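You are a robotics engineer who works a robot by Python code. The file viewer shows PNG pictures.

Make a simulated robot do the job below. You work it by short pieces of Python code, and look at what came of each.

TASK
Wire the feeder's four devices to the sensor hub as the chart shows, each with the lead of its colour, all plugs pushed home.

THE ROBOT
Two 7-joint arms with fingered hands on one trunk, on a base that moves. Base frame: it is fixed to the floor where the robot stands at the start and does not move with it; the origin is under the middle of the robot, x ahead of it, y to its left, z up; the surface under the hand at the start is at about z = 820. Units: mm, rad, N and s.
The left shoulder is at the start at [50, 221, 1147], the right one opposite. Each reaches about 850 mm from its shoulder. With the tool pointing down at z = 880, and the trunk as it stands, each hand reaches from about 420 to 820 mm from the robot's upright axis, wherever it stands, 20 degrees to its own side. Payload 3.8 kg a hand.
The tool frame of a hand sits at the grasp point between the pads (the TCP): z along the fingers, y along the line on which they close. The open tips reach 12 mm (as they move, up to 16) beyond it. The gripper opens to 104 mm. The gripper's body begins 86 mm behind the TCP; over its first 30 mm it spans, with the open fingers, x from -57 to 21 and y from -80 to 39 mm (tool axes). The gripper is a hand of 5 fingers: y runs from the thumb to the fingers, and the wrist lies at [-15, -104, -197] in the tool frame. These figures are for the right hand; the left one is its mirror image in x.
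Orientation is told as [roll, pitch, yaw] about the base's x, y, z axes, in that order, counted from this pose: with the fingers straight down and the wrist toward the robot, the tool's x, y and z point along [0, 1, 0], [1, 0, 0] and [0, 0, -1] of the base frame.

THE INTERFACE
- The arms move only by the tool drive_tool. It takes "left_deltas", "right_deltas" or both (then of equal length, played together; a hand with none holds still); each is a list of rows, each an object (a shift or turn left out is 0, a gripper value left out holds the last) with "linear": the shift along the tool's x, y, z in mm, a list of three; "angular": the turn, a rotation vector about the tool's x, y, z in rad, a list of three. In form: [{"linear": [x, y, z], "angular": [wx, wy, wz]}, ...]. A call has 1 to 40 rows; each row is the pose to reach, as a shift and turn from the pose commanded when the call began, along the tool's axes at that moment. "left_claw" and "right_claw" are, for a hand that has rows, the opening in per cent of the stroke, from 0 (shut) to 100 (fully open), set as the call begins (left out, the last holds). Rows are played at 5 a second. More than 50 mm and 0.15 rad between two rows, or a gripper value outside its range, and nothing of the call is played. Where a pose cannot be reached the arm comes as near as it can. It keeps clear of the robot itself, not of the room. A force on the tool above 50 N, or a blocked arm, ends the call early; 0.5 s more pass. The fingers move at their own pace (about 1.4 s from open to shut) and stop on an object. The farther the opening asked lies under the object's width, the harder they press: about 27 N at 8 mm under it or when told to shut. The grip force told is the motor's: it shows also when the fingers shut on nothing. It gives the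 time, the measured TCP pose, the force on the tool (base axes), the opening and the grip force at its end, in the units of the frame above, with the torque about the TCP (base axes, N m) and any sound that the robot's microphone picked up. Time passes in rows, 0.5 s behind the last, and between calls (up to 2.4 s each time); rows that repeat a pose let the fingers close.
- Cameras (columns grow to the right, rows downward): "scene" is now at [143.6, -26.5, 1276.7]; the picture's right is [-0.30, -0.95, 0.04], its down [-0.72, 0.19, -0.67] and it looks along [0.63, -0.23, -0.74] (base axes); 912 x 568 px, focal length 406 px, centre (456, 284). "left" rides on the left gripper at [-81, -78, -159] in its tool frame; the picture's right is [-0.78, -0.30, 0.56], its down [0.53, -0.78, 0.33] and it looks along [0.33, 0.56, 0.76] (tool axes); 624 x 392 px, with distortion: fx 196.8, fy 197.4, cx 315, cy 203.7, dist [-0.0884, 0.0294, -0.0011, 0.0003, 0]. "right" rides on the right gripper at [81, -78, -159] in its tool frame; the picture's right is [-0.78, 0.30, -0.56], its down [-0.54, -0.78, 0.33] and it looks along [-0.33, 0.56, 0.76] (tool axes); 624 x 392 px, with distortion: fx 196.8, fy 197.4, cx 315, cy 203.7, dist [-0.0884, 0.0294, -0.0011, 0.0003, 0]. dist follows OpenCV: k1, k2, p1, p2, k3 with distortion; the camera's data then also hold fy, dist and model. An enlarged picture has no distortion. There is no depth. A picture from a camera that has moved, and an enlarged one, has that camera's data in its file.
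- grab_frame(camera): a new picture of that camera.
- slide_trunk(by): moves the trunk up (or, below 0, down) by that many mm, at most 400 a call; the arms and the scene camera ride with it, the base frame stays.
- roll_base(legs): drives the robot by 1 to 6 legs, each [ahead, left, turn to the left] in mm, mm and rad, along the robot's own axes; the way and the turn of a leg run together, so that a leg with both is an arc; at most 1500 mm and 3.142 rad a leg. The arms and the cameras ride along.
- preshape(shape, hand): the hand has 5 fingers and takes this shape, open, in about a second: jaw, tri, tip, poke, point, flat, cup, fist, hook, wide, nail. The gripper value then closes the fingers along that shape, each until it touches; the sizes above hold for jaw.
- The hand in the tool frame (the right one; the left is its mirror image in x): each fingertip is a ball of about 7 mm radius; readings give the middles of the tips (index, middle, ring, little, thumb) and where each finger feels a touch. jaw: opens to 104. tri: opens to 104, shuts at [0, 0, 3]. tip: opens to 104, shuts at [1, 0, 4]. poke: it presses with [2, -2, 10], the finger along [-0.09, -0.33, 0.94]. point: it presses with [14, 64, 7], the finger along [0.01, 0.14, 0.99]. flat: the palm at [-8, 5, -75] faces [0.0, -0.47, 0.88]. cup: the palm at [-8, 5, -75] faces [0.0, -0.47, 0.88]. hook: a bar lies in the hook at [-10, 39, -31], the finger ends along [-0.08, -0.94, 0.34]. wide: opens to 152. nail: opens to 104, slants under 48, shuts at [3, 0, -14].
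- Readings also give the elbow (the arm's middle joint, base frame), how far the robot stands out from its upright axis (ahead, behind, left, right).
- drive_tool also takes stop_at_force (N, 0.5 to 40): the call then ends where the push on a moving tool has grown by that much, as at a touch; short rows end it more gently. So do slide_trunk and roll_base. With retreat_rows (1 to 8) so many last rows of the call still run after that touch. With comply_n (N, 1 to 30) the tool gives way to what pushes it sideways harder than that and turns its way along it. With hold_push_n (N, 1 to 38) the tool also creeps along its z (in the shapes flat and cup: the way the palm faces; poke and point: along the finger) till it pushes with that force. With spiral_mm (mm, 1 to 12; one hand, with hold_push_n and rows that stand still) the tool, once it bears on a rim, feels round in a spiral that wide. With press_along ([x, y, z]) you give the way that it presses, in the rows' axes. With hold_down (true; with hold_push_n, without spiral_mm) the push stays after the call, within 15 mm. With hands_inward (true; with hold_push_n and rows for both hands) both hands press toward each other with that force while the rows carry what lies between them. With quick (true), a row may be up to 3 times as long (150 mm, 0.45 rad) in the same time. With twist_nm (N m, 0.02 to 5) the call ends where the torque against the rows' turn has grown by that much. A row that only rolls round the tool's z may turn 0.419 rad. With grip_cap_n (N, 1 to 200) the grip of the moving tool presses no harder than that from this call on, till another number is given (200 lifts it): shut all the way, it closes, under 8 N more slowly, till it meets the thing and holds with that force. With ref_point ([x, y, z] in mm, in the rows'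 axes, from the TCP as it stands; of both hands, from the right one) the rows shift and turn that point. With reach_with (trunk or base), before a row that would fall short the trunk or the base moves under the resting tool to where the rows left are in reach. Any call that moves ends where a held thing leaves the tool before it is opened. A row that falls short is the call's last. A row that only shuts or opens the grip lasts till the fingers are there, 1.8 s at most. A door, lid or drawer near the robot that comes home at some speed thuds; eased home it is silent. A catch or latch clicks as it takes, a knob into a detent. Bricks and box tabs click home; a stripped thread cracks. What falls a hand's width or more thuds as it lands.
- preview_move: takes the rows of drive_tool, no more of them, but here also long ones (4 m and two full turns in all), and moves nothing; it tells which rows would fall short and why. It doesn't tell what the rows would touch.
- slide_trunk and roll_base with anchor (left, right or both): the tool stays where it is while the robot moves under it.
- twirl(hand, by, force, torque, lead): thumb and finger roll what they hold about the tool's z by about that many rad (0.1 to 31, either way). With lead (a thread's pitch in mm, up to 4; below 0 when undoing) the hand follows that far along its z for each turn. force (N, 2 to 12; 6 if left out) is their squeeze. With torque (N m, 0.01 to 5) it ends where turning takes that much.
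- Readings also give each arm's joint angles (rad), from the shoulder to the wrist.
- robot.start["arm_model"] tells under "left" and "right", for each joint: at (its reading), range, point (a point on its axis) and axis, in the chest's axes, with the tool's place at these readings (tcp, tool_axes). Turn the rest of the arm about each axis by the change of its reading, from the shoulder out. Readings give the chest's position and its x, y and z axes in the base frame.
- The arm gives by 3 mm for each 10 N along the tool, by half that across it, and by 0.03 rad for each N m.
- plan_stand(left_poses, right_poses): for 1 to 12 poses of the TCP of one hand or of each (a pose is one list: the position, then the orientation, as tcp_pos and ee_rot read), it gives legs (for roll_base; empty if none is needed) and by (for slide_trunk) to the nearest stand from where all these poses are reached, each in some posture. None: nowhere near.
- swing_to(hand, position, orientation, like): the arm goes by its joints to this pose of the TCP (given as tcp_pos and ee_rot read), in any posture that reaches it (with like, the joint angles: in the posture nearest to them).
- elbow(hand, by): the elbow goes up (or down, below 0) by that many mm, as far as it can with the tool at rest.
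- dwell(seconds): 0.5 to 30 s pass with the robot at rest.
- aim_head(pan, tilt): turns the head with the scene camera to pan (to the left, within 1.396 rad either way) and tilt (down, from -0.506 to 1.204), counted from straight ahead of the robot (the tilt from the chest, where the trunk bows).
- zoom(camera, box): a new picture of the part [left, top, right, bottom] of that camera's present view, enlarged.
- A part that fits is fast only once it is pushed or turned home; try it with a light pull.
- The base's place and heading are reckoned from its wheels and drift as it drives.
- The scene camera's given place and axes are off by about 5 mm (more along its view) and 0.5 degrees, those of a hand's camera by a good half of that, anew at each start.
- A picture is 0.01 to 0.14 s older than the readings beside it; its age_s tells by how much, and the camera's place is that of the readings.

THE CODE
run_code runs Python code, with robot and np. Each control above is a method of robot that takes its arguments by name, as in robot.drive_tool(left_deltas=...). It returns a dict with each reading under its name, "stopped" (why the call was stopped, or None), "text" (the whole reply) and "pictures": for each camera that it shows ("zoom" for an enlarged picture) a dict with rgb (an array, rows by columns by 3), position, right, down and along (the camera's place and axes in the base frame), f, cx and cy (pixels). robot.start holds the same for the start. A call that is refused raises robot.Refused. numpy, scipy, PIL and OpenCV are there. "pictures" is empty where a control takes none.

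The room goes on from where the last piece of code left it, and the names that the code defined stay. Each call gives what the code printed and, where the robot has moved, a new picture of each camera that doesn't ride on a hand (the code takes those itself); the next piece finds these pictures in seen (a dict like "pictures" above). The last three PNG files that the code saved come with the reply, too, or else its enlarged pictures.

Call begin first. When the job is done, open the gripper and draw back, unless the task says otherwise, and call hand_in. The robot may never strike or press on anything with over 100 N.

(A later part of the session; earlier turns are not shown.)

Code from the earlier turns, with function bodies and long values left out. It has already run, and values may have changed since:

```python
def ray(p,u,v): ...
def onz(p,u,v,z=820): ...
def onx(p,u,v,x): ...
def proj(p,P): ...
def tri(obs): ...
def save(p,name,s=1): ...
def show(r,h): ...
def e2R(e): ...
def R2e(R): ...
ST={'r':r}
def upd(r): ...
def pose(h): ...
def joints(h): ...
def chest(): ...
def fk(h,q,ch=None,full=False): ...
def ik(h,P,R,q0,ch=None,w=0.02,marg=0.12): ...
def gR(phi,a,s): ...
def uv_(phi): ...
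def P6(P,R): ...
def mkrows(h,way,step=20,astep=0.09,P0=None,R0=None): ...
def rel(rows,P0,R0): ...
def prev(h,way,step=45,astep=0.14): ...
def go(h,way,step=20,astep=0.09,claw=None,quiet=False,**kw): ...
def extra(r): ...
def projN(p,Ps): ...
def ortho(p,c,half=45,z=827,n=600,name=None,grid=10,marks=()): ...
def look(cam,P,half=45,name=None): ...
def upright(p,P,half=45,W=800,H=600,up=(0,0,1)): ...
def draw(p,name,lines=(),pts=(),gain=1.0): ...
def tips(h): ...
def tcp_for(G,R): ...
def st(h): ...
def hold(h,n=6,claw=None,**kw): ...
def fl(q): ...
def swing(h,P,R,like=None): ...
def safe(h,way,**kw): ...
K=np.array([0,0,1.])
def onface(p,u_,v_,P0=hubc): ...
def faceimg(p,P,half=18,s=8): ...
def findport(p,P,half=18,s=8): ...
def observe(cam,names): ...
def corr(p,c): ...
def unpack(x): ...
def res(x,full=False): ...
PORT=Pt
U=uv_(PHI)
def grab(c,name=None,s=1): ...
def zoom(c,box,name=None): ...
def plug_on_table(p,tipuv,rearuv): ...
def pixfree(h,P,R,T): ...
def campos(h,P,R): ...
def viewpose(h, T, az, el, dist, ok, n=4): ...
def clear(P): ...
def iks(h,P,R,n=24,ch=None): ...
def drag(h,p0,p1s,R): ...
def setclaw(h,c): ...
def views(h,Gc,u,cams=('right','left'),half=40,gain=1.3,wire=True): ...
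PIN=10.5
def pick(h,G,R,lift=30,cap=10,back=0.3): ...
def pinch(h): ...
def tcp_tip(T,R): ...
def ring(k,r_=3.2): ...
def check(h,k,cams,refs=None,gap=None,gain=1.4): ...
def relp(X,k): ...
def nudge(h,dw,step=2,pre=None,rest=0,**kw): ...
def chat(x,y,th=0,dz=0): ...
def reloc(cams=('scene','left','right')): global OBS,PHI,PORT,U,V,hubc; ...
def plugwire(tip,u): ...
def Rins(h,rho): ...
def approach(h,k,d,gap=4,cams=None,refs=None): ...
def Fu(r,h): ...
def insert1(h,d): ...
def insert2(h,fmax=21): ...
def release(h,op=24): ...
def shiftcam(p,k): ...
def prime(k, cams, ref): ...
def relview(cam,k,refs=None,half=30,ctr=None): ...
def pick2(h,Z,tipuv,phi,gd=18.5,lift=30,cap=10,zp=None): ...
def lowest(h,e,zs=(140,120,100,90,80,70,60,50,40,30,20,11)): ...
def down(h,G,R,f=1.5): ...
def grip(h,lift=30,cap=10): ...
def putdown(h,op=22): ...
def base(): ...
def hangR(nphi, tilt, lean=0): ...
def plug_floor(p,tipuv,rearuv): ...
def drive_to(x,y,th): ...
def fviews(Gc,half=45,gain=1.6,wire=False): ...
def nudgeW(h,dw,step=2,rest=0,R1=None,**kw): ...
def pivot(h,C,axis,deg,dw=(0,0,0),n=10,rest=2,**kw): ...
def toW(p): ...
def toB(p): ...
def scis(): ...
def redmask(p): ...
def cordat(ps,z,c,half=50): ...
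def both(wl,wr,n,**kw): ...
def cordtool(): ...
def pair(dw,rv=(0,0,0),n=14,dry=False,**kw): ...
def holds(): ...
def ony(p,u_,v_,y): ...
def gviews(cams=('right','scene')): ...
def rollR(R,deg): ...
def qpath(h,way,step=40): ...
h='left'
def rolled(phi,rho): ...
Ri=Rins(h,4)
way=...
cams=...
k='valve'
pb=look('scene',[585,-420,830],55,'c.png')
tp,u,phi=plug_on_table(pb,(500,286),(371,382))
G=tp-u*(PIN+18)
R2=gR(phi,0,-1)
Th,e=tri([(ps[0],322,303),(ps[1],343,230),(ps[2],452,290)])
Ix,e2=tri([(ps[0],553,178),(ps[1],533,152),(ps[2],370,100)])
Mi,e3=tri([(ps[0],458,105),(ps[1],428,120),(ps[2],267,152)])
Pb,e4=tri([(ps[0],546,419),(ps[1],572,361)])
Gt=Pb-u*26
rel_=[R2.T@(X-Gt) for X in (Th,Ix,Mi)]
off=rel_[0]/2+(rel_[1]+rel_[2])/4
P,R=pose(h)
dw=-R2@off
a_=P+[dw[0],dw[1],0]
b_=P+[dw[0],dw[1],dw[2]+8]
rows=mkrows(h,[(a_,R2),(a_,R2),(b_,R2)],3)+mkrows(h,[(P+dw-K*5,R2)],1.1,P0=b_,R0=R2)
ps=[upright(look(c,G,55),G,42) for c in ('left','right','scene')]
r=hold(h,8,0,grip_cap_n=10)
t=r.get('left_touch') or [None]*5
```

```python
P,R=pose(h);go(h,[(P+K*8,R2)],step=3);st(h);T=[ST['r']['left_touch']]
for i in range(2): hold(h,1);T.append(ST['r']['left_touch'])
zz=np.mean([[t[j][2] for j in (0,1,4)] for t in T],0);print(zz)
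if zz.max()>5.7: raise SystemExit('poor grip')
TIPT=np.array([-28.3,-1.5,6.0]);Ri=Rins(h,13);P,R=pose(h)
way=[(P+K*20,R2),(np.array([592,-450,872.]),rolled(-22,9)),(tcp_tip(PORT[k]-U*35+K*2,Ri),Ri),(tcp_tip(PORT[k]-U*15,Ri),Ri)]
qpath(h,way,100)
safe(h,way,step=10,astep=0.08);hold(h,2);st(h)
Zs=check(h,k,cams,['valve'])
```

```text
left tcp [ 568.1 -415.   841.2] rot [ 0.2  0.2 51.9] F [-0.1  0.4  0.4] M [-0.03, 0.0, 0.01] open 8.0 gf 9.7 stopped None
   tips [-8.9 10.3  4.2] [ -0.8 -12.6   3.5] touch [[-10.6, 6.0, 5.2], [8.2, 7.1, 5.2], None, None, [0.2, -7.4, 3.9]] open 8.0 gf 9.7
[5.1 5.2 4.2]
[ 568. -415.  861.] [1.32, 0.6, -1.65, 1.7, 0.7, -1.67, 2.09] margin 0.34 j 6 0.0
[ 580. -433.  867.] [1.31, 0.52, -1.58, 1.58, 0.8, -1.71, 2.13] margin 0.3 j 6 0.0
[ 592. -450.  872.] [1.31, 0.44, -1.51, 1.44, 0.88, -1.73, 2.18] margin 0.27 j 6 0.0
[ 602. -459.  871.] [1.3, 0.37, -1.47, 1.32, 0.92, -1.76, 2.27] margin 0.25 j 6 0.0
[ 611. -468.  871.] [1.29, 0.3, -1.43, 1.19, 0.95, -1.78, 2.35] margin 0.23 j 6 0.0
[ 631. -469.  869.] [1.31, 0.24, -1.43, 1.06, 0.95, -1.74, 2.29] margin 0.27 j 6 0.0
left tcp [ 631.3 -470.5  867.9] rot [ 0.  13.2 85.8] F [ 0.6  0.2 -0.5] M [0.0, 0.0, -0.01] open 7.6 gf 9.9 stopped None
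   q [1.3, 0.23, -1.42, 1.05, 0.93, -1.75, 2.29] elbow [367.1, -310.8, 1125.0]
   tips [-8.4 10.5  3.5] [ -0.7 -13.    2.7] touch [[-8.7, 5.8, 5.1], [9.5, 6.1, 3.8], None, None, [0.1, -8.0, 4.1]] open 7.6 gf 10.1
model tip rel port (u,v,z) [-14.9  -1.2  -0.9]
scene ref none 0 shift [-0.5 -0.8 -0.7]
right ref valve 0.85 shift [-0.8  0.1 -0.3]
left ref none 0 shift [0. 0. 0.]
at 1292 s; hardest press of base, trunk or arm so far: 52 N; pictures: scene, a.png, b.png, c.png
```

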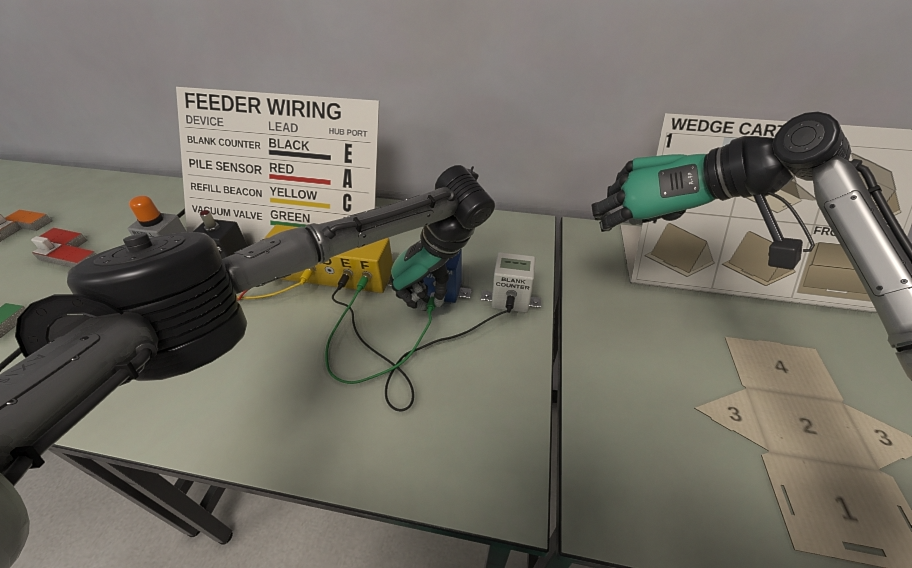

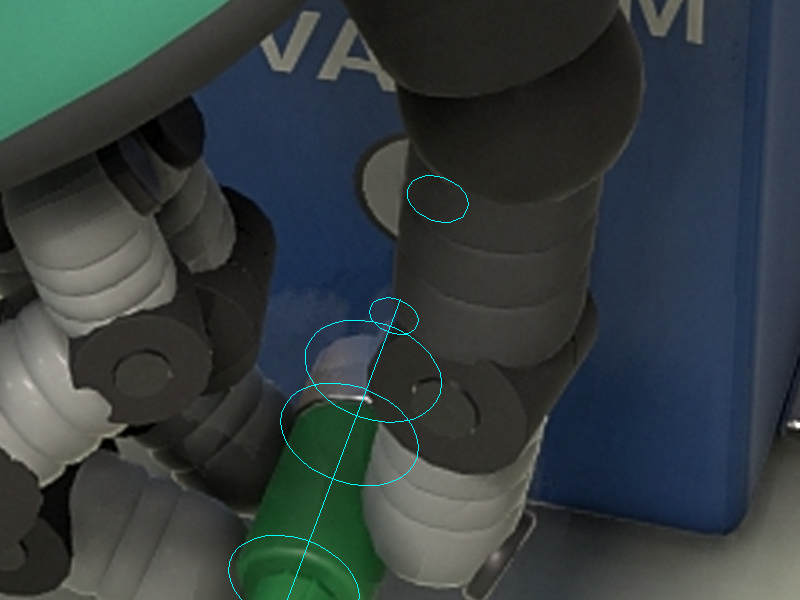

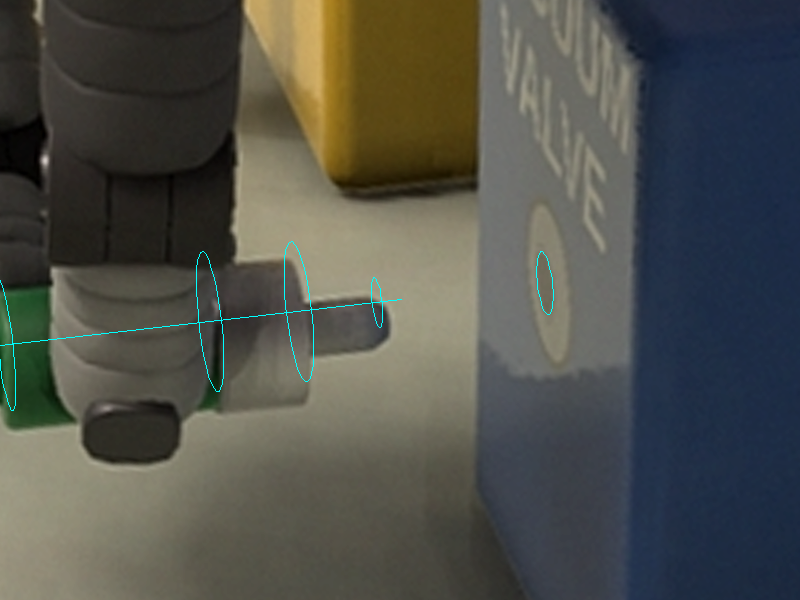

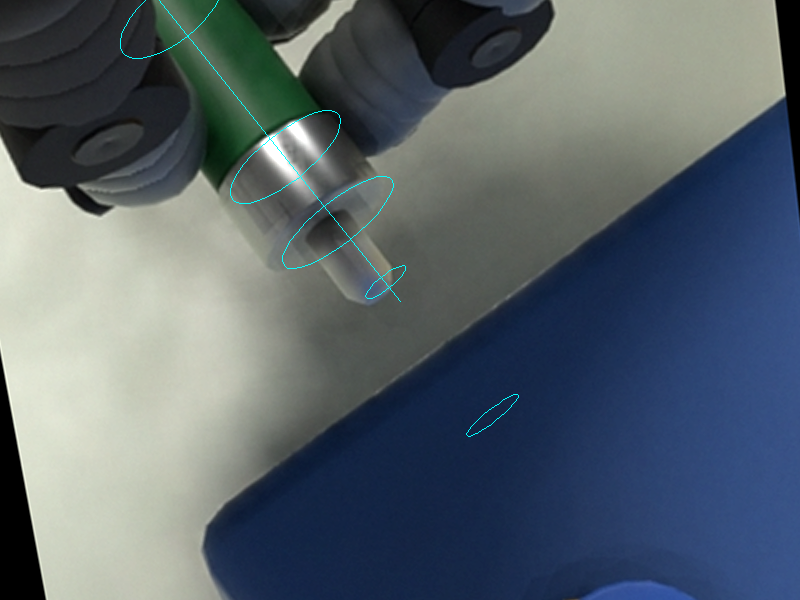

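```python
X,e=tri([(Zs[1],366,323),(Zs[2],367,277)]);d=relp(X,k);print(X,e,d)
Zs=approach(h,k,d,4,cams,['valve'])
print(ST['r'].get('left_touch'), ST['r'].get('time'))
```

```text
[ 655.  -474.9  861.9] [0.3, 0.3] [-19.   -1.   -1.4]
moved uvz [12.1  2.9  1.7] F uvz [-0.1 -0.  -0.5] stopped None
   tips [-8.4 10.5  3.5] [  1.3 -13.5   2.8] touch [[-8.2, 5.9, 4.9], [9.8, 6.2, 3.4], None, None, [0.4, -8.0, 4.6]] open 7.9 gf 10.3
   > left_touch: [[-8.2, 5.9, 4.9], [9.8, 6.2, 3.4], -, -, [0.4, -8.0, 4.6]]
   > hardest press of base, trunk or arm so far: 52 N
   > stops so far: 3
model tip rel port (u,v,z) [-2.7  1.7  0.8]
scene ref none 0 shift [-0.5 -0.8 -0.7]
right ref none 0 shift [-1.   0.  -0.6]
left ref none 0 shift [0. 0. 0.]
[[-8.2, 5.9, 4.9], [9.8, 6.2, 3.4], None, None, [0.4, -8.0, 4.6]] None
at 1294 s; hardest press of base, trunk or arm so far: 52 N; pictures: scene, a.png, b.png, c.png
```

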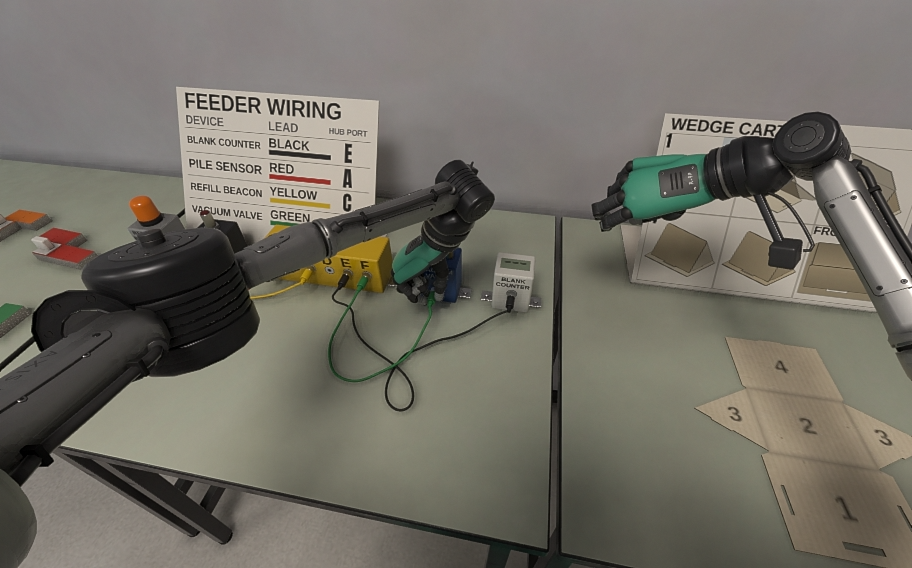

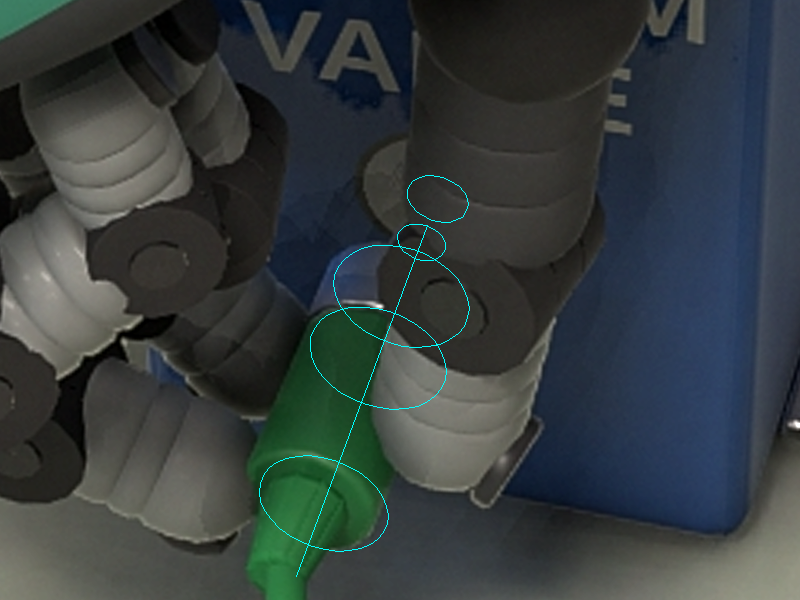

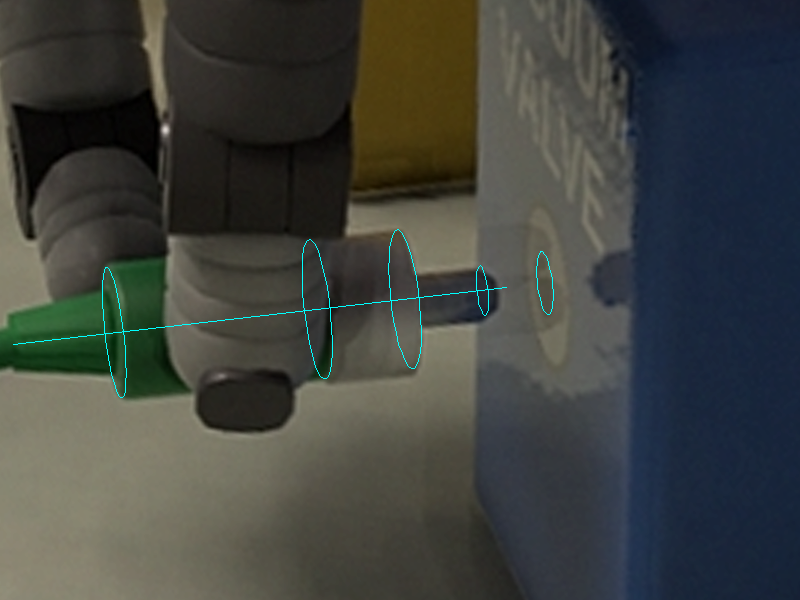

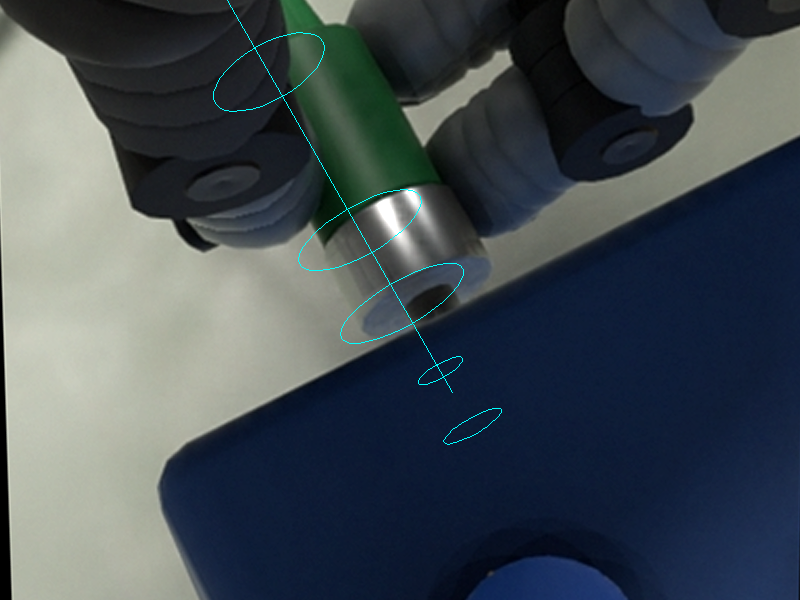

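```python
X,e=tri([(Zs[1],405,304),(Zs[2],428,297)]);dc=relp(X,k);print(X,e,dc)
dv=float(np.clip(0.5*(dc[1]+1.0),0.5,2.2));dz=0.0
print('dv',dv)
dep=insert1(h,np.array([-6.0,dv,dz]));print('dep',dep)
if dep>3.5 and ST['r'].get('left_touch'):
    insert2(h)
Zs=check(h,k,cams,['valve']) if False else None
Z1=relview if False else None
print(ST['r']['text'])
```

```text
[ 660.1 -471.5  861.4] [0.4, 0.4] [-14.2   2.8  -1.9]
dv 1.8985025056445757
moved uvz [ 9.1 -1.1 -0.8] F uvz [-6.3  1.8 -0.6] stopped None
   tips [-8.4 10.5  3.5] [  2.4 -12.    2.8] touch [[-9.2, 6.3, 4.7], [9.1, 6.6, 5.1], None, None, [1.1, -7.1, 3.6]] open 7.7 gf 9.6
   > left_touch: [[-9.2, 6.3, 4.7], [9.1, 6.6, 5.1], -, -, [1.1, -7.1, 3.6]]
   > hardest press of base, trunk or arm so far: 52 N
   > stops so far: 3
depth 5.6
dep 5.612864701315571
moved uvz [ 3.  -0.2  2.2] F uvz [-11.6   2.2  -0.5] stopped None
   tips [-8.4 10.5  3.5] [  2.4 -12.    2.8] touch [[-7.9, 5.9, 4.2], [9.0, 6.8, 4.6], None, None, [2.3, -6.8, 3.5]] open 7.4 gf 15.2
   > left_touch: [[-7.9, 5.9, 4.2], [9.0, 6.8, 4.6], -, -, [2.3, -6.8, 3.5]]
   > hardest press of base, trunk or arm so far: 52 N
   > stops so far: 3
moved uvz [ 3.2  0.2 -0.8] F uvz [-13.9   1.5   0.8] stopped None
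   tips [-8.7 10.3  4. ] [  2.4 -12.    2.8] touch [[-8.6, 5.8, 4.0], [10.1, 5.6, 4.5], None, None, [2.6, -6.7, 4.2]] open 6.6 gf 18.7
   SOUND heard snap
   > left_touch: [[-8.6, 5.8, 4.0], [10.1, 5.6, 4.5], -, -, [2.6, -6.7, 4.2]]
   > heard: snap
   > hardest press of base, trunk or arm so far: 52 N
   > stops so far: 3
heard True
clock: 1302.2
left_tcp_pos: [658.6, -470.8, 870.2]
left_ee_rot: [0.002, 0.227, 1.504]
left_wrist_force: [-12.9, 1.7, 0.6]
left_mean force: [-13.69, 2.59, 0.76]
left_moment: [-0.02, -0.04, 0.14]
left_opening: 6.6
left_gripper_force: 18.7
left_shape: tri
left_fingertips: [[-8.7, 10.3, 4.0], [10.0, 10.3, 4.1], [24.7, -4.9, -66.1], [36.8, -5.2, -69.1], [2.4, -12.0, 2.8]]
left_touch: [[-8.6, 5.8, 4.0], [10.1, 5.6, 4.5], -, -, [2.6, -6.7, 4.2]]
left_joint angles: [1.33, 0.11, -1.407, 0.792, 0.92, -1.688, 2.178]
left_elbow: [370.8, -347.8, 1134.9]
right_tcp_pos: [681.8, -748.5, 1016.9]
right_ee_rot: [-0.7, -0.001, 1.749]
right_wrist_force: [0.5, 0.1, 0.6]
right_mean force: [-0.05, 0.23, -0.23]
right_moment: [0.0, 0.02, 0.03]
right_opening: 26.4
right_gripper_force: 0.2
right_shape: tri
right_fingertips: [[8.7, 20.0, 4.4], [-9.3, 19.1, 3.8], [-24.5, -7.3, -55.4], [-36.4, -8.6, -62.5], [-0.2, -21.4, 2.7]]
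right_joint angles: [0.843, 0.569, -0.394, 1.447, 1.354, -1.299, -1.651]
right_elbow: [286.6, -938.5, 1059.7]
left joints allow a turn about the tool's z of: [1.92, -0.175]
trunk travel left (down, up): [-295.0, 162.0]
robot x, y, heading: [59.0, -573.0, 0.008]
stands out: [639.0, 365.0, 321.0, 442.0]
chest position: [48.2, -572.0, 1224.1]
chest axes: [[0.9977, 0.0032, -0.0683], [-0.0032, 1.0, -0.0003], [0.0683, 0.0005, 0.9977]]
head pan, tilt: [0.099, 0.702]
heard: snap
hardest press of base, trunk or arm so far: 52 N
stops so far: 3
at 1302 s; hardest press of base, trunk or arm so far: 52 N; pictures: scene
```

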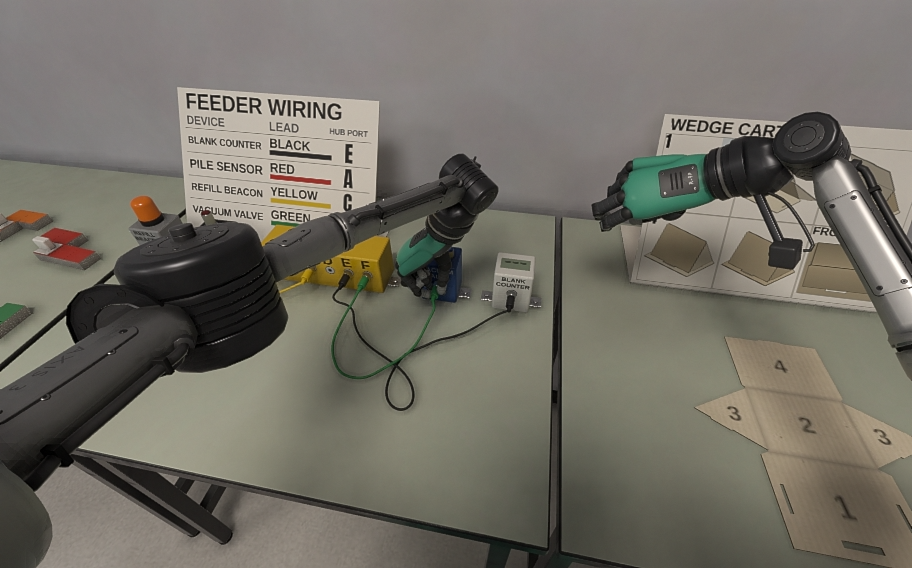

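```python
release(h,22)
Zs=check(h,k,cams,['valve']) if False else None
import inspect
```

```text
pull 5.0 F -1.6 None
  pull 1.6 F 1.3 None
   tips [-8.4 18.5  3.9] [ -0.9 -19.3   3.3] touch None open 24.0 gf 0.2
left tcp [ 645.1 -459.8  914.5] rot [-0.1 13.1 85.9] F [-0.8  1.   0.4] M [0.03, 0.03, 0.01] open 24.0 gf 0.1 stopped None
   > hardest press of base, trunk or arm so far: 52 N
   > stops so far: 3
at 1310 s; hardest press of base, trunk or arm so far: 52 N; pictures: scene
```

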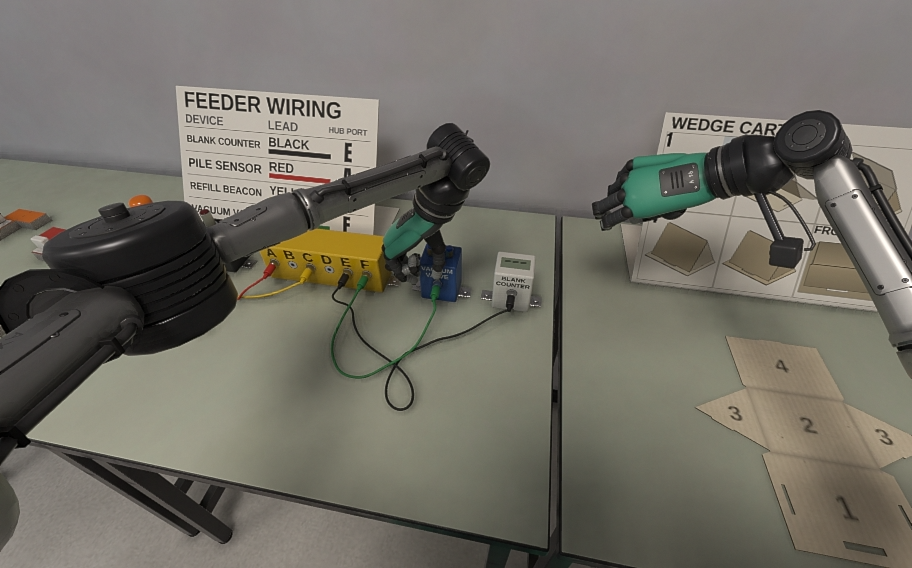

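```python
from PIL import Image
def proj(p,X):
    d=np.array(X,float)-np.array(p['position']);x=d@np.array(p['right']);y=d@np.array(p['down']);z=d@np.array(p['along'])
    if 'dist' in p and p['dist'] is not None:
        k1,k2,p1,p2,k3=p['dist'];a,b=x/z,y/z;r2=a*a+b*b;s=1+k1*r2+k2*r2*r2
        return p['cx']+p['f']*a*s,p['cy']+p.get('fy',p['f'])*b*s,z
    return p['cx']+p['f']*x/z,p['cy']+p['f']*y/z,z
def closeup(cam,X,half_mm,name=None,p=None):
    if p is None: p=robot.grab_frame(camera=cam)['pictures'][cam]
    u,v,z=proj(p,X);w=max(p['f']*half_mm/z,12);H,W=p['rgb'].shape[:2]
    box=[max(0,u-w),max(0,v-w*0.75),min(W,u+w),min(H,v+w*0.75)]
    Z=robot.zoom(camera=cam,box=[int(round(b)) for b in box])['pictures']['zoom']
    im=Image.fromarray(np.clip(Z['rgb'].astype(float)*1.3,0,255).astype(np.uint8))
    if name: im.save(name)
    return im
print({kk:np.round(v,1) for kk,v in PORT.items()})
closeup('right',PORT['valve'],45,'a.png')
closeup('scene',PORT['valve'],60,'b.png')
```

```text
{'A': array([ 698. , -166.4,  863.7]), 'B': array([ 695.2, -202.2,  863.7]), 'C': array([ 692.4, -238.1,  863.7]), 'D': array([ 689.6, -273.9,  863.7]), 'E': array([ 686.8, -309.8,  863.7]), 'F': array([ 684. , -345.6,  863.7]), 'pile': array([708. , -37.3, 863.9]), 'beacon': array([718.6,  91.3, 863.7]), 'valve': array([ 674. , -475.4,  863.3]), 'counter': array([ 664.8, -606.1,  863.1])}
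at 1310 s; hardest press of base, trunk or arm so far: 52 N; pictures: a.png, b.png
```

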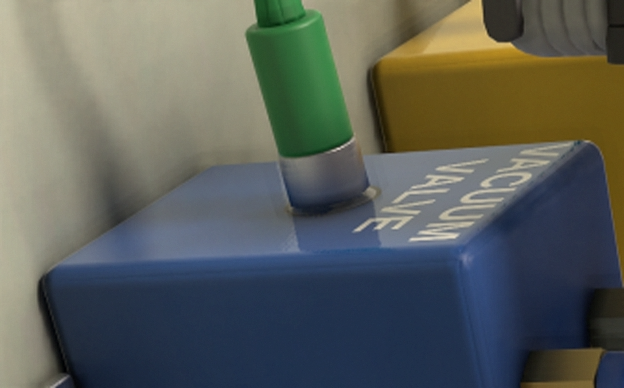

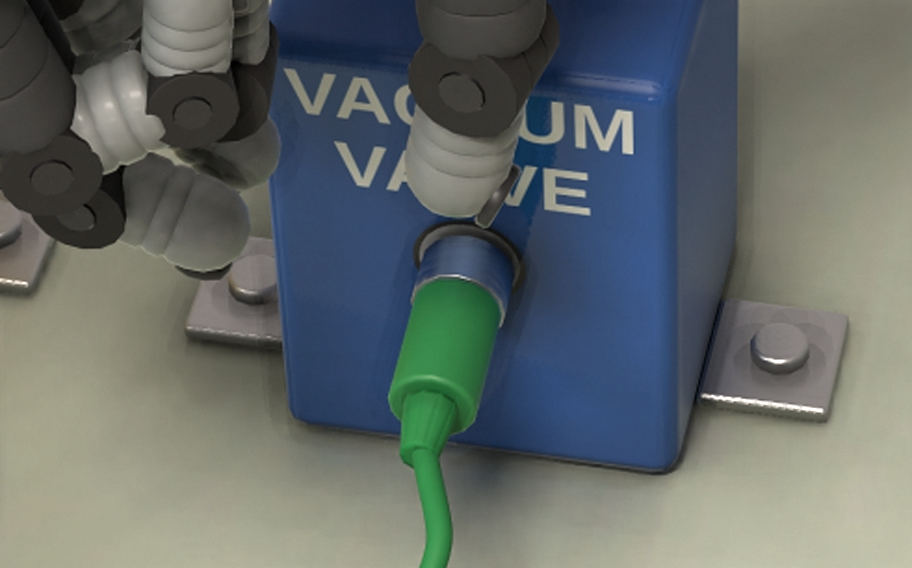

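```python
P,R=pose('left')
print(P,joints('left'))
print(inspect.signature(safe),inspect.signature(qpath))
safe('left',[(P+np.array([-40,0,40.]),R),(np.array([540,-280,1040.]),gR(-50,0,-1))],step=15,astep=0.1)
print(pose('left')[0],joints('left'))
```

```text
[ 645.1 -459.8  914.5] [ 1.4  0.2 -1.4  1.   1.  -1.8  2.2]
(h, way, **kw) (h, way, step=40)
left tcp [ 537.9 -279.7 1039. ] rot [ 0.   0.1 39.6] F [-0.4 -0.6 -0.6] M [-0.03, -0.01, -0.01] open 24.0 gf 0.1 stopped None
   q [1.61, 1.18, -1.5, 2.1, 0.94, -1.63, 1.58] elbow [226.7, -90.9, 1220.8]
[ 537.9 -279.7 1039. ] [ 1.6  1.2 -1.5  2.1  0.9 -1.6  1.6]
at 1314 s; hardest press of base, trunk or arm so far: 52 N; pictures: scene
```

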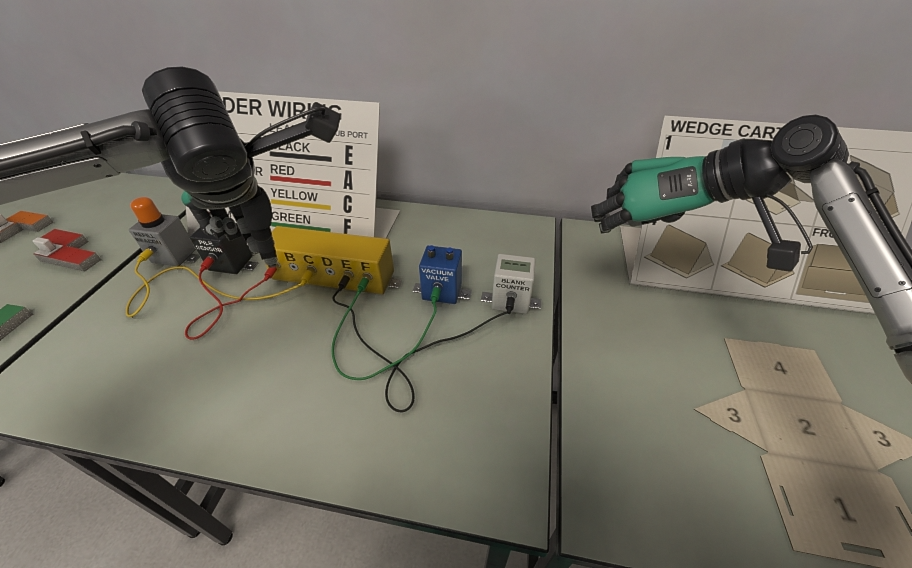

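```python
def sheet(items,name,cols=2):
    ims=[closeup(c,PORT[kk],hm).resize((600,400)) for c,kk,hm in items]
    rows=(len(ims)+cols-1)//cols
    S=Image.new('RGB',(600*cols,400*rows))
    for i,im in enumerate(ims): S.paste(im,((i%cols)*600,(i//cols)*400))
    S.save(name)
sheet([('scene','counter',50),('scene','valve',50),('scene','F',50),('scene','C',70)],'a.png')
sheet([('scene','pile',60),('scene','beacon',60),('right','counter',40),('right','F',50)],'b.png')
p=robot.grab_frame(camera='left')['pictures']['left'];Image.fromarray(p['rgb']).resize((1248,784)).save('c.png')
```

```text
at 1314 s; hardest press of base, trunk or arm so far: 52 N; pictures: a.png, b.png, c.png
```

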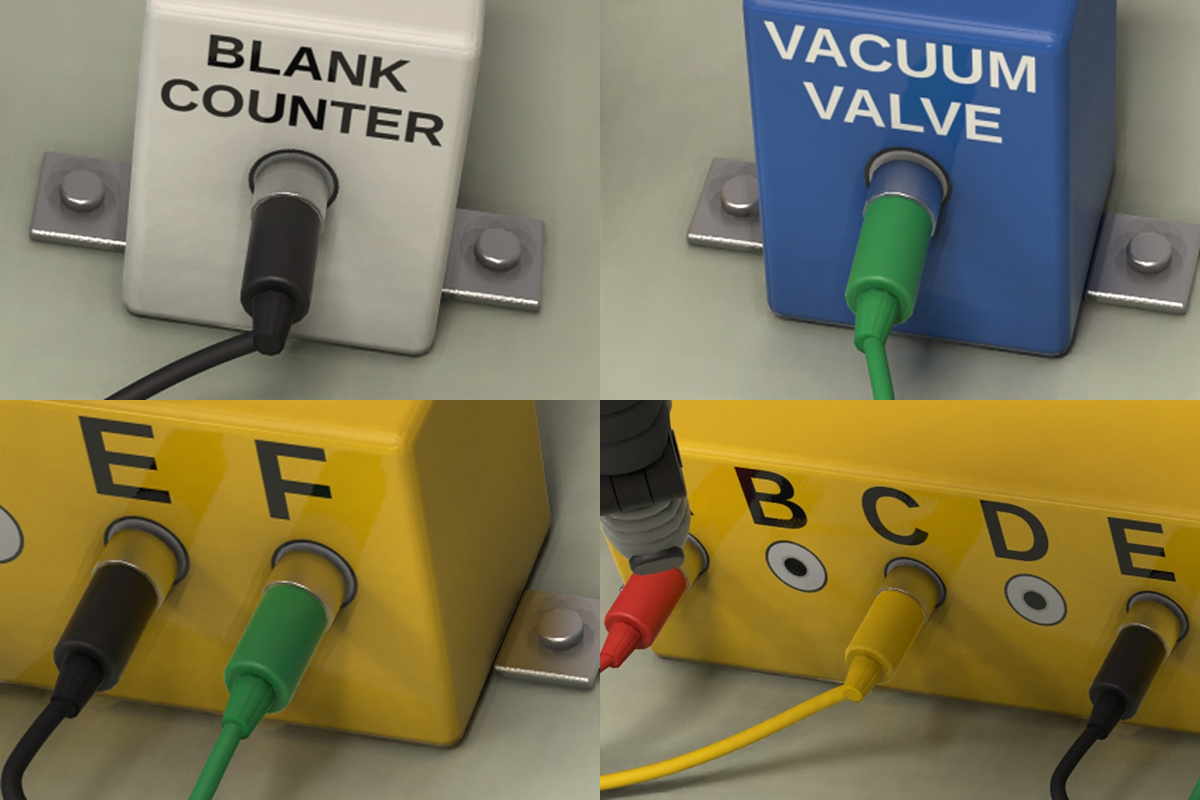

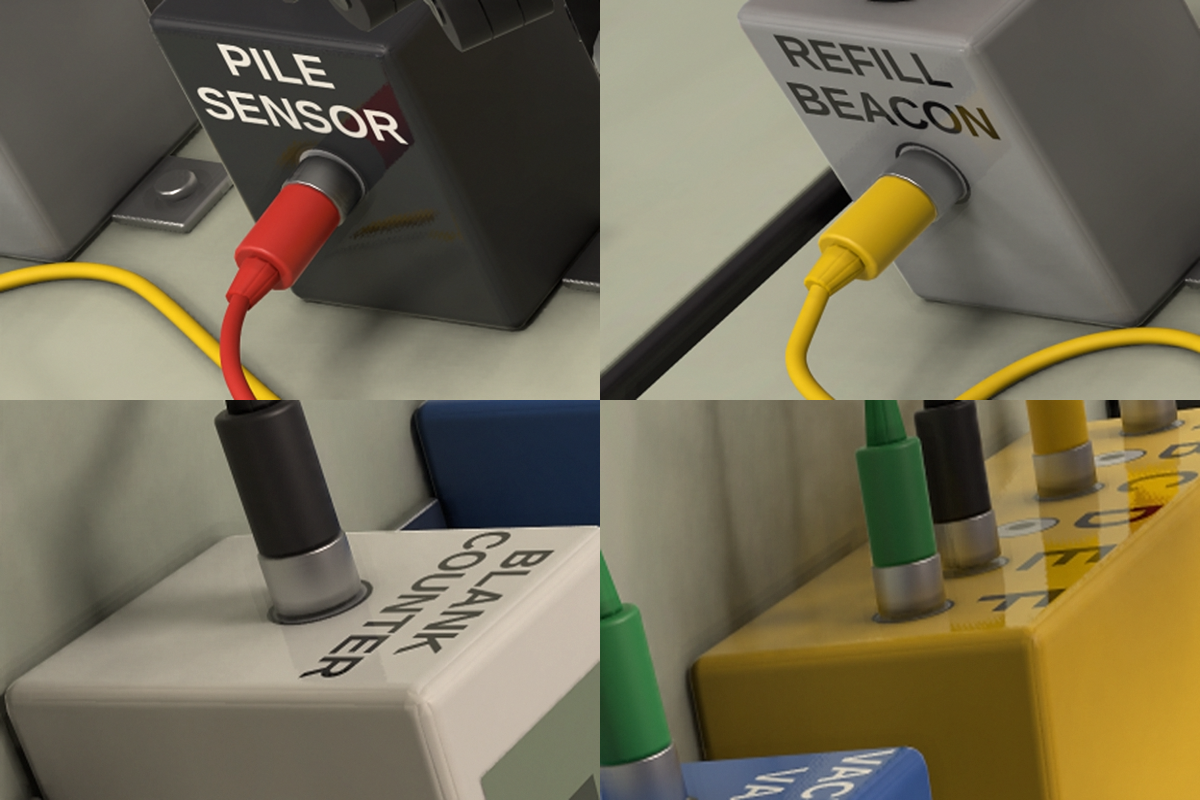

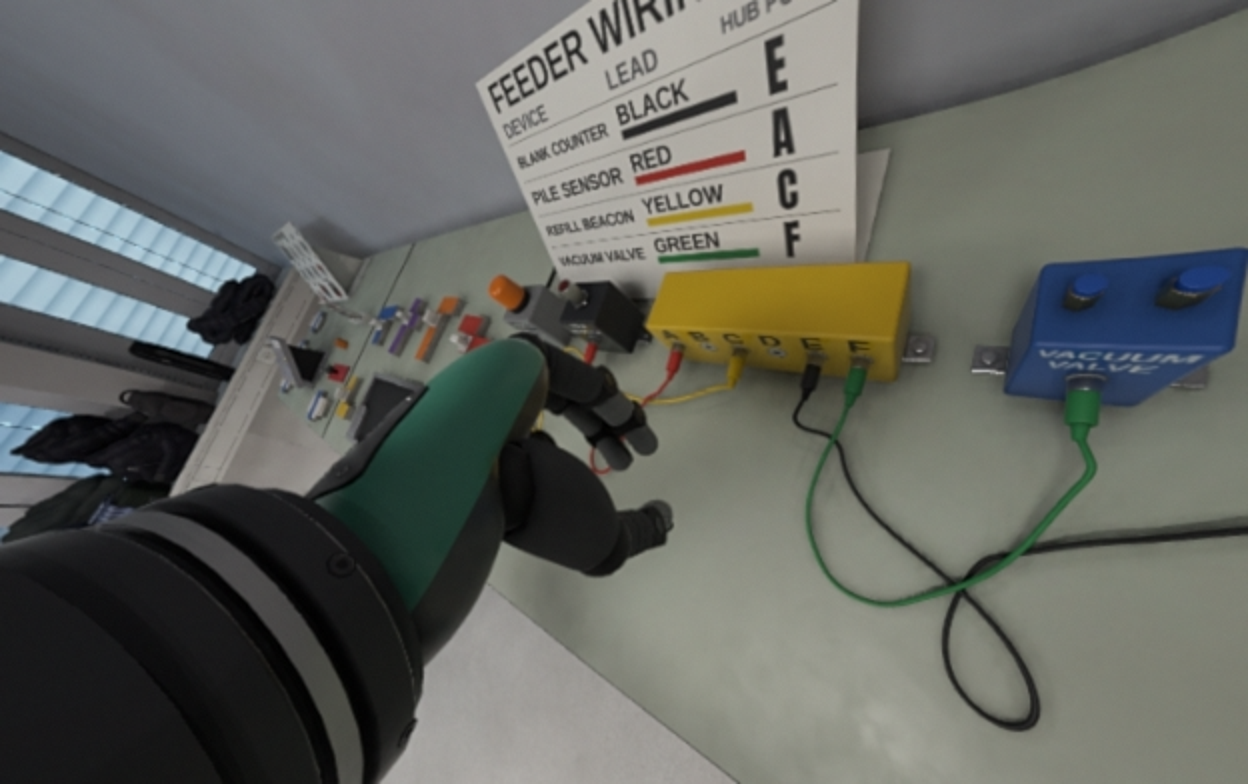

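```python
Pr,Rr=pose('right')
way=[(Pr+np.array([-130,-20,40.]),Rr)]
print(qpath('right',way))
safe('right',way,step=15,astep=0.1)
Pl,Rl=pose('left')
way=[(np.array([500,-200,1050.]),Rl)]
print(qpath('left',way))
safe('left',way,step=15,astep=0.1)
z=[{'linear':[0,0,0]}]*6
r=robot.drive_tool(left_deltas=z,right_deltas=z,left_claw=100,right_claw=100)
print(r['text'])
```

```text
[ 650. -754. 1025.] [0.75, 0.64, -0.35, 1.61, 1.38, -1.31, -1.58] margin 0.7 j 6 0.0
[ 618. -760. 1035.] [0.66, 0.71, -0.29, 1.76, 1.41, -1.32, -1.52] margin 0.69 j 6 0.0
[ 585. -764. 1045.] [0.57, 0.77, -0.22, 1.9, 1.44, -1.32, -1.46] margin 0.62 j 4 0.0
[ 553. -770. 1055.] [0.47, 0.83, -0.12, 2.02, 1.48, -1.33, -1.41] margin 0.49 j 4 0.0
None
right tcp [ 551.6 -768.1 1055.9] rot [-40.1   0.  100.2] F [ 0.3 -0.6  0.5] M [-0.01, 0.0, 0.01] open 26.4 gf 0.1 stopped None
   q [0.47, 0.84, -0.14, 2.03, 1.48, -1.32, -1.4] elbow [195.9, -1009.4, 1056.1]
[ 525. -253. 1043.] [1.62, 1.28, -1.49, 2.15, 0.95, -1.61, 1.53] margin 0.36 j 4 0.0
[ 513. -227. 1046.] [1.62, 1.38, -1.49, 2.18, 0.97, -1.57, 1.47] margin 0.33 j 4 0.0
[ 500. -200. 1050.] [1.63, 1.48, -1.48, 2.2, 0.98, -1.53, 1.4] margin 0.31 j 4 0.0
None
left tcp [ 500.9 -199.5 1050.6] rot [ 0.   0.1 39.8] F [-0.1  0.1 -0.1] M [0.01, 0.0, -0.01] open 24.0 gf 0.0 stopped None
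   q [1.6, 1.48, -1.45, 2.19, 0.98, -1.52, 1.4] elbow [144.1, -61.8, 1224.7]
clock: 1324.5
left_tcp_pos: [500.9, -199.3, 1050.3]
left_ee_rot: [0.002, 0.002, 0.694]
left_wrist_force: [-0.8, 0.6, -1.7]
left_mean force: [-0.03, 0.08, -0.06]
left_moment: [-0.03, 0.0, -0.04]
left_opening: 97.1
left_gripper_force: 0.0
left_shape: tri
left_fingertips: [[-9.8, 59.7, 3.3], [8.8, 59.0, 3.7], [24.5, -7.4, -56.2], [36.3, -8.3, -61.7], [0.2, -58.9, 0.8]]
left_joint angles: [1.597, 1.478, -1.45, 2.194, 0.977, -1.525, 1.401]
left_elbow: [144.1, -61.8, 1224.7]
right_tcp_pos: [551.9, -768.3, 1055.6]
right_ee_rot: [-0.7, -0.001, 1.747]
right_wrist_force: [0.5, -0.1, 0.6]
right_mean force: [-0.02, -0.09, 0.0]
right_moment: [-0.03, 0.0, -0.03]
right_opening: 103.4
right_gripper_force: 0.1
right_shape: tri
right_fingertips: [[8.5, 58.6, 2.5], [-7.8, 58.8, 4.0], [-24.5, -7.3, -55.4], [-36.4, -8.6, -62.5], [0.0, -59.2, 1.7]]
right_joint angles: [0.475, 0.845, -0.136, 2.028, 1.48, -1.319, -1.405]
right_elbow: [195.9, -1009.4, 1056.1]
left joints allow a turn about the tool's z of: [4.014, -1.92]
right joints allow a turn about the tool's z of: [1.92, -2.618]
trunk travel left (down, up): [-295.0, 162.0]
robot x, y, heading: [59.0, -573.0, 0.008]
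stands out: [514.0, 365.0, 576.0, 515.0]
chest position: [51.5, -572.3, 1225.1]
chest axes: [[0.9976, 0.0032, -0.0685], [-0.0032, 1.0, 0.0], [0.0685, 0.0002, 0.9977]]
head pan, tilt: [0.099, 0.702]
hardest press of base, trunk or arm so far: 52 N
stops so far: 3
at 1325 s; hardest press of base, trunk or arm so far: 52 N; pictures: scene
```

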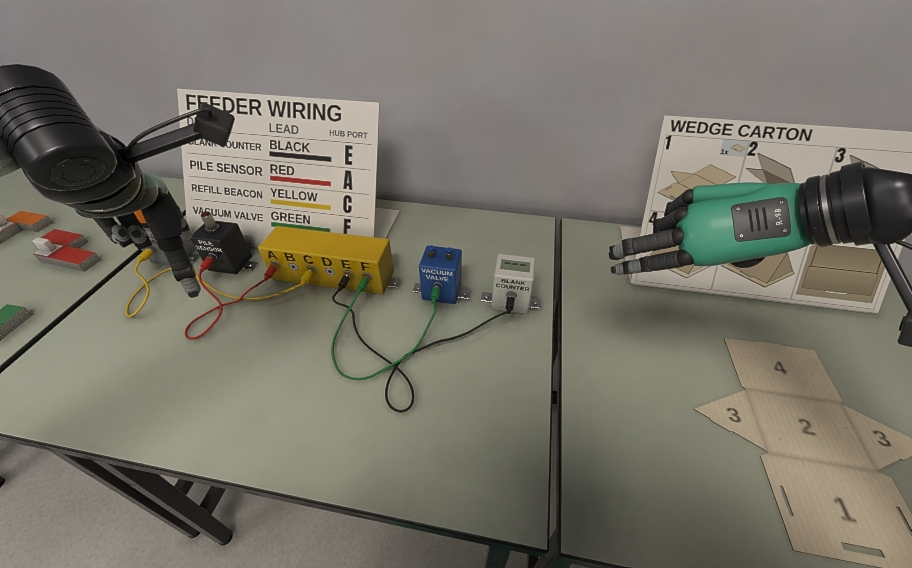

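```python
r=robot.dwell(seconds=5);print(r.get('heard'))
closeup('scene',PORT['C']+np.array([0,-15,0]),130,'a.png')
sheet([('scene','A',45),('scene','pile',50),('scene','beacon',50),('scene','valve',50)],'b.png')
Z=robot.zoom(camera='scene',box=[110,80,570,430])['pictures']['zoom'];Image.fromarray(Z['rgb']).save('c.png')
```

```text
None
at 1334 s; hardest press of base, trunk or arm so far: 52 N; pictures: scene, a.png, b.png, c.png
```

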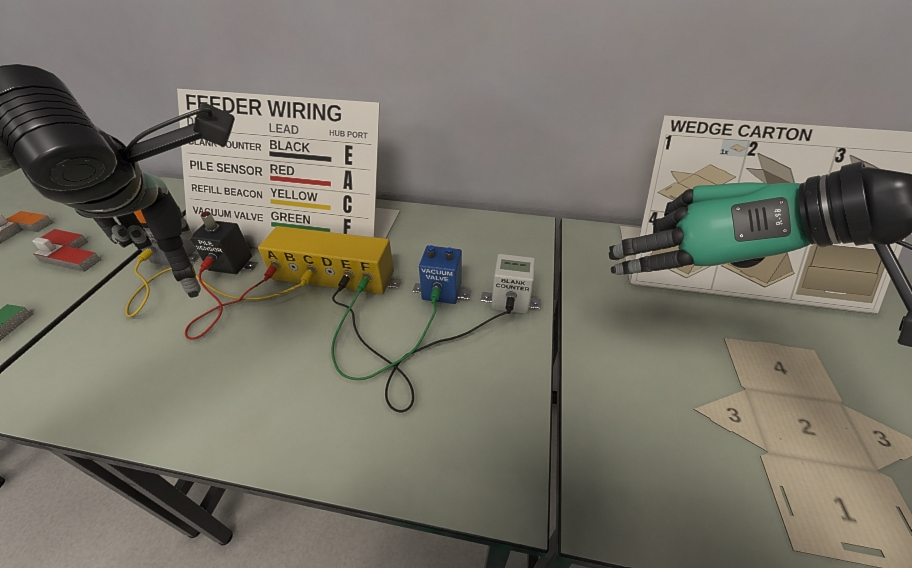

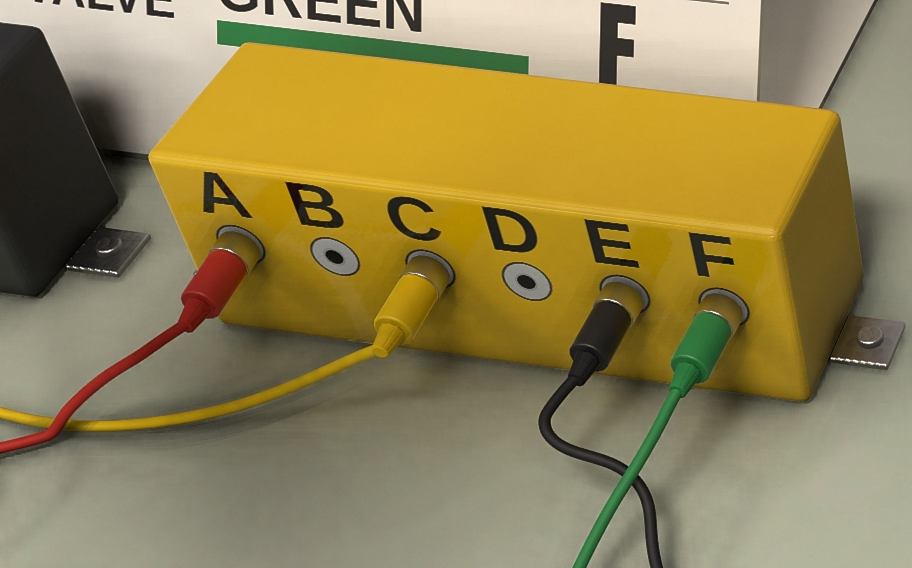

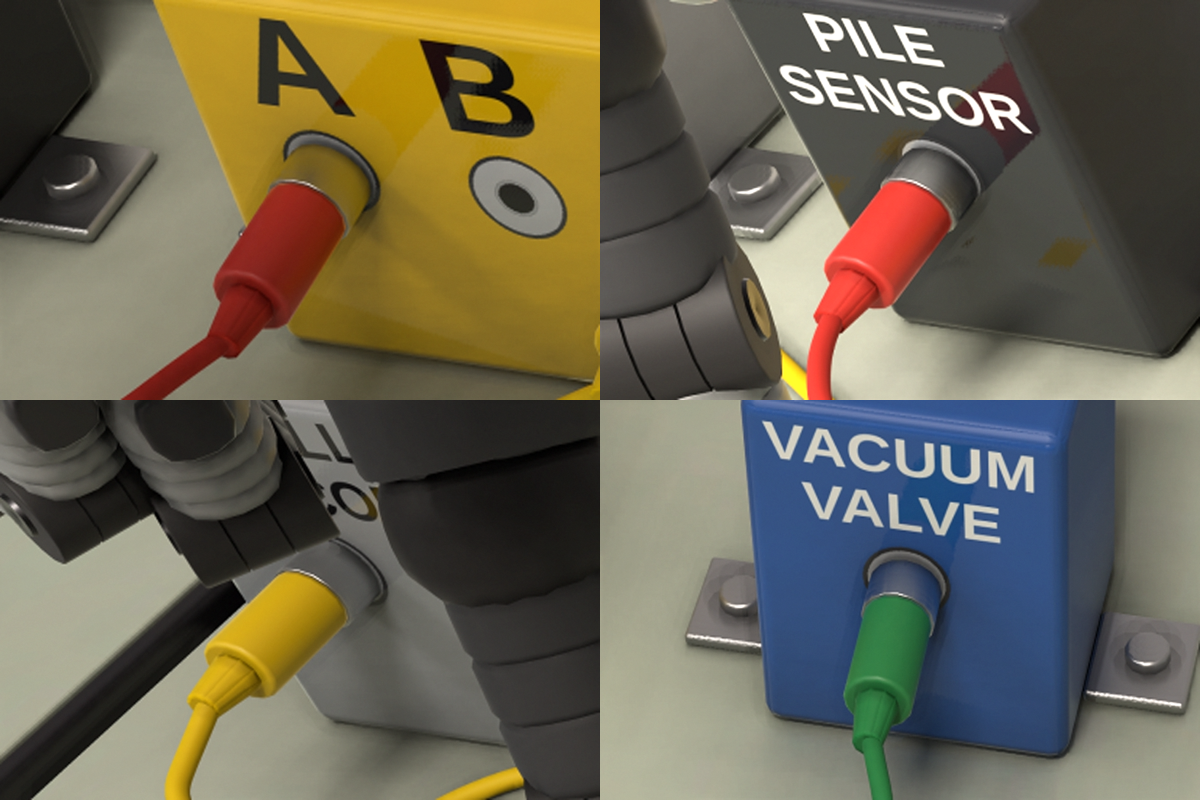

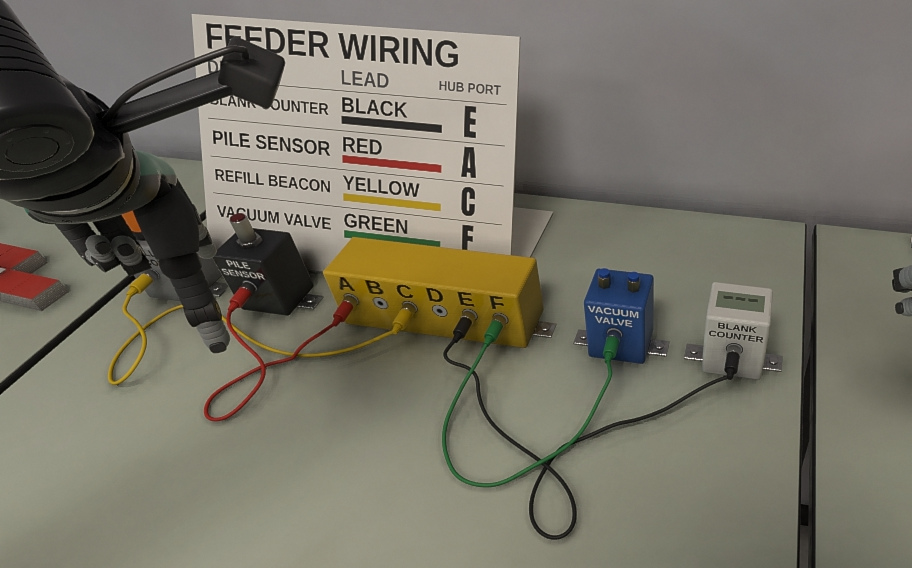

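Request:
hand_in()

```text
Handed in.
```

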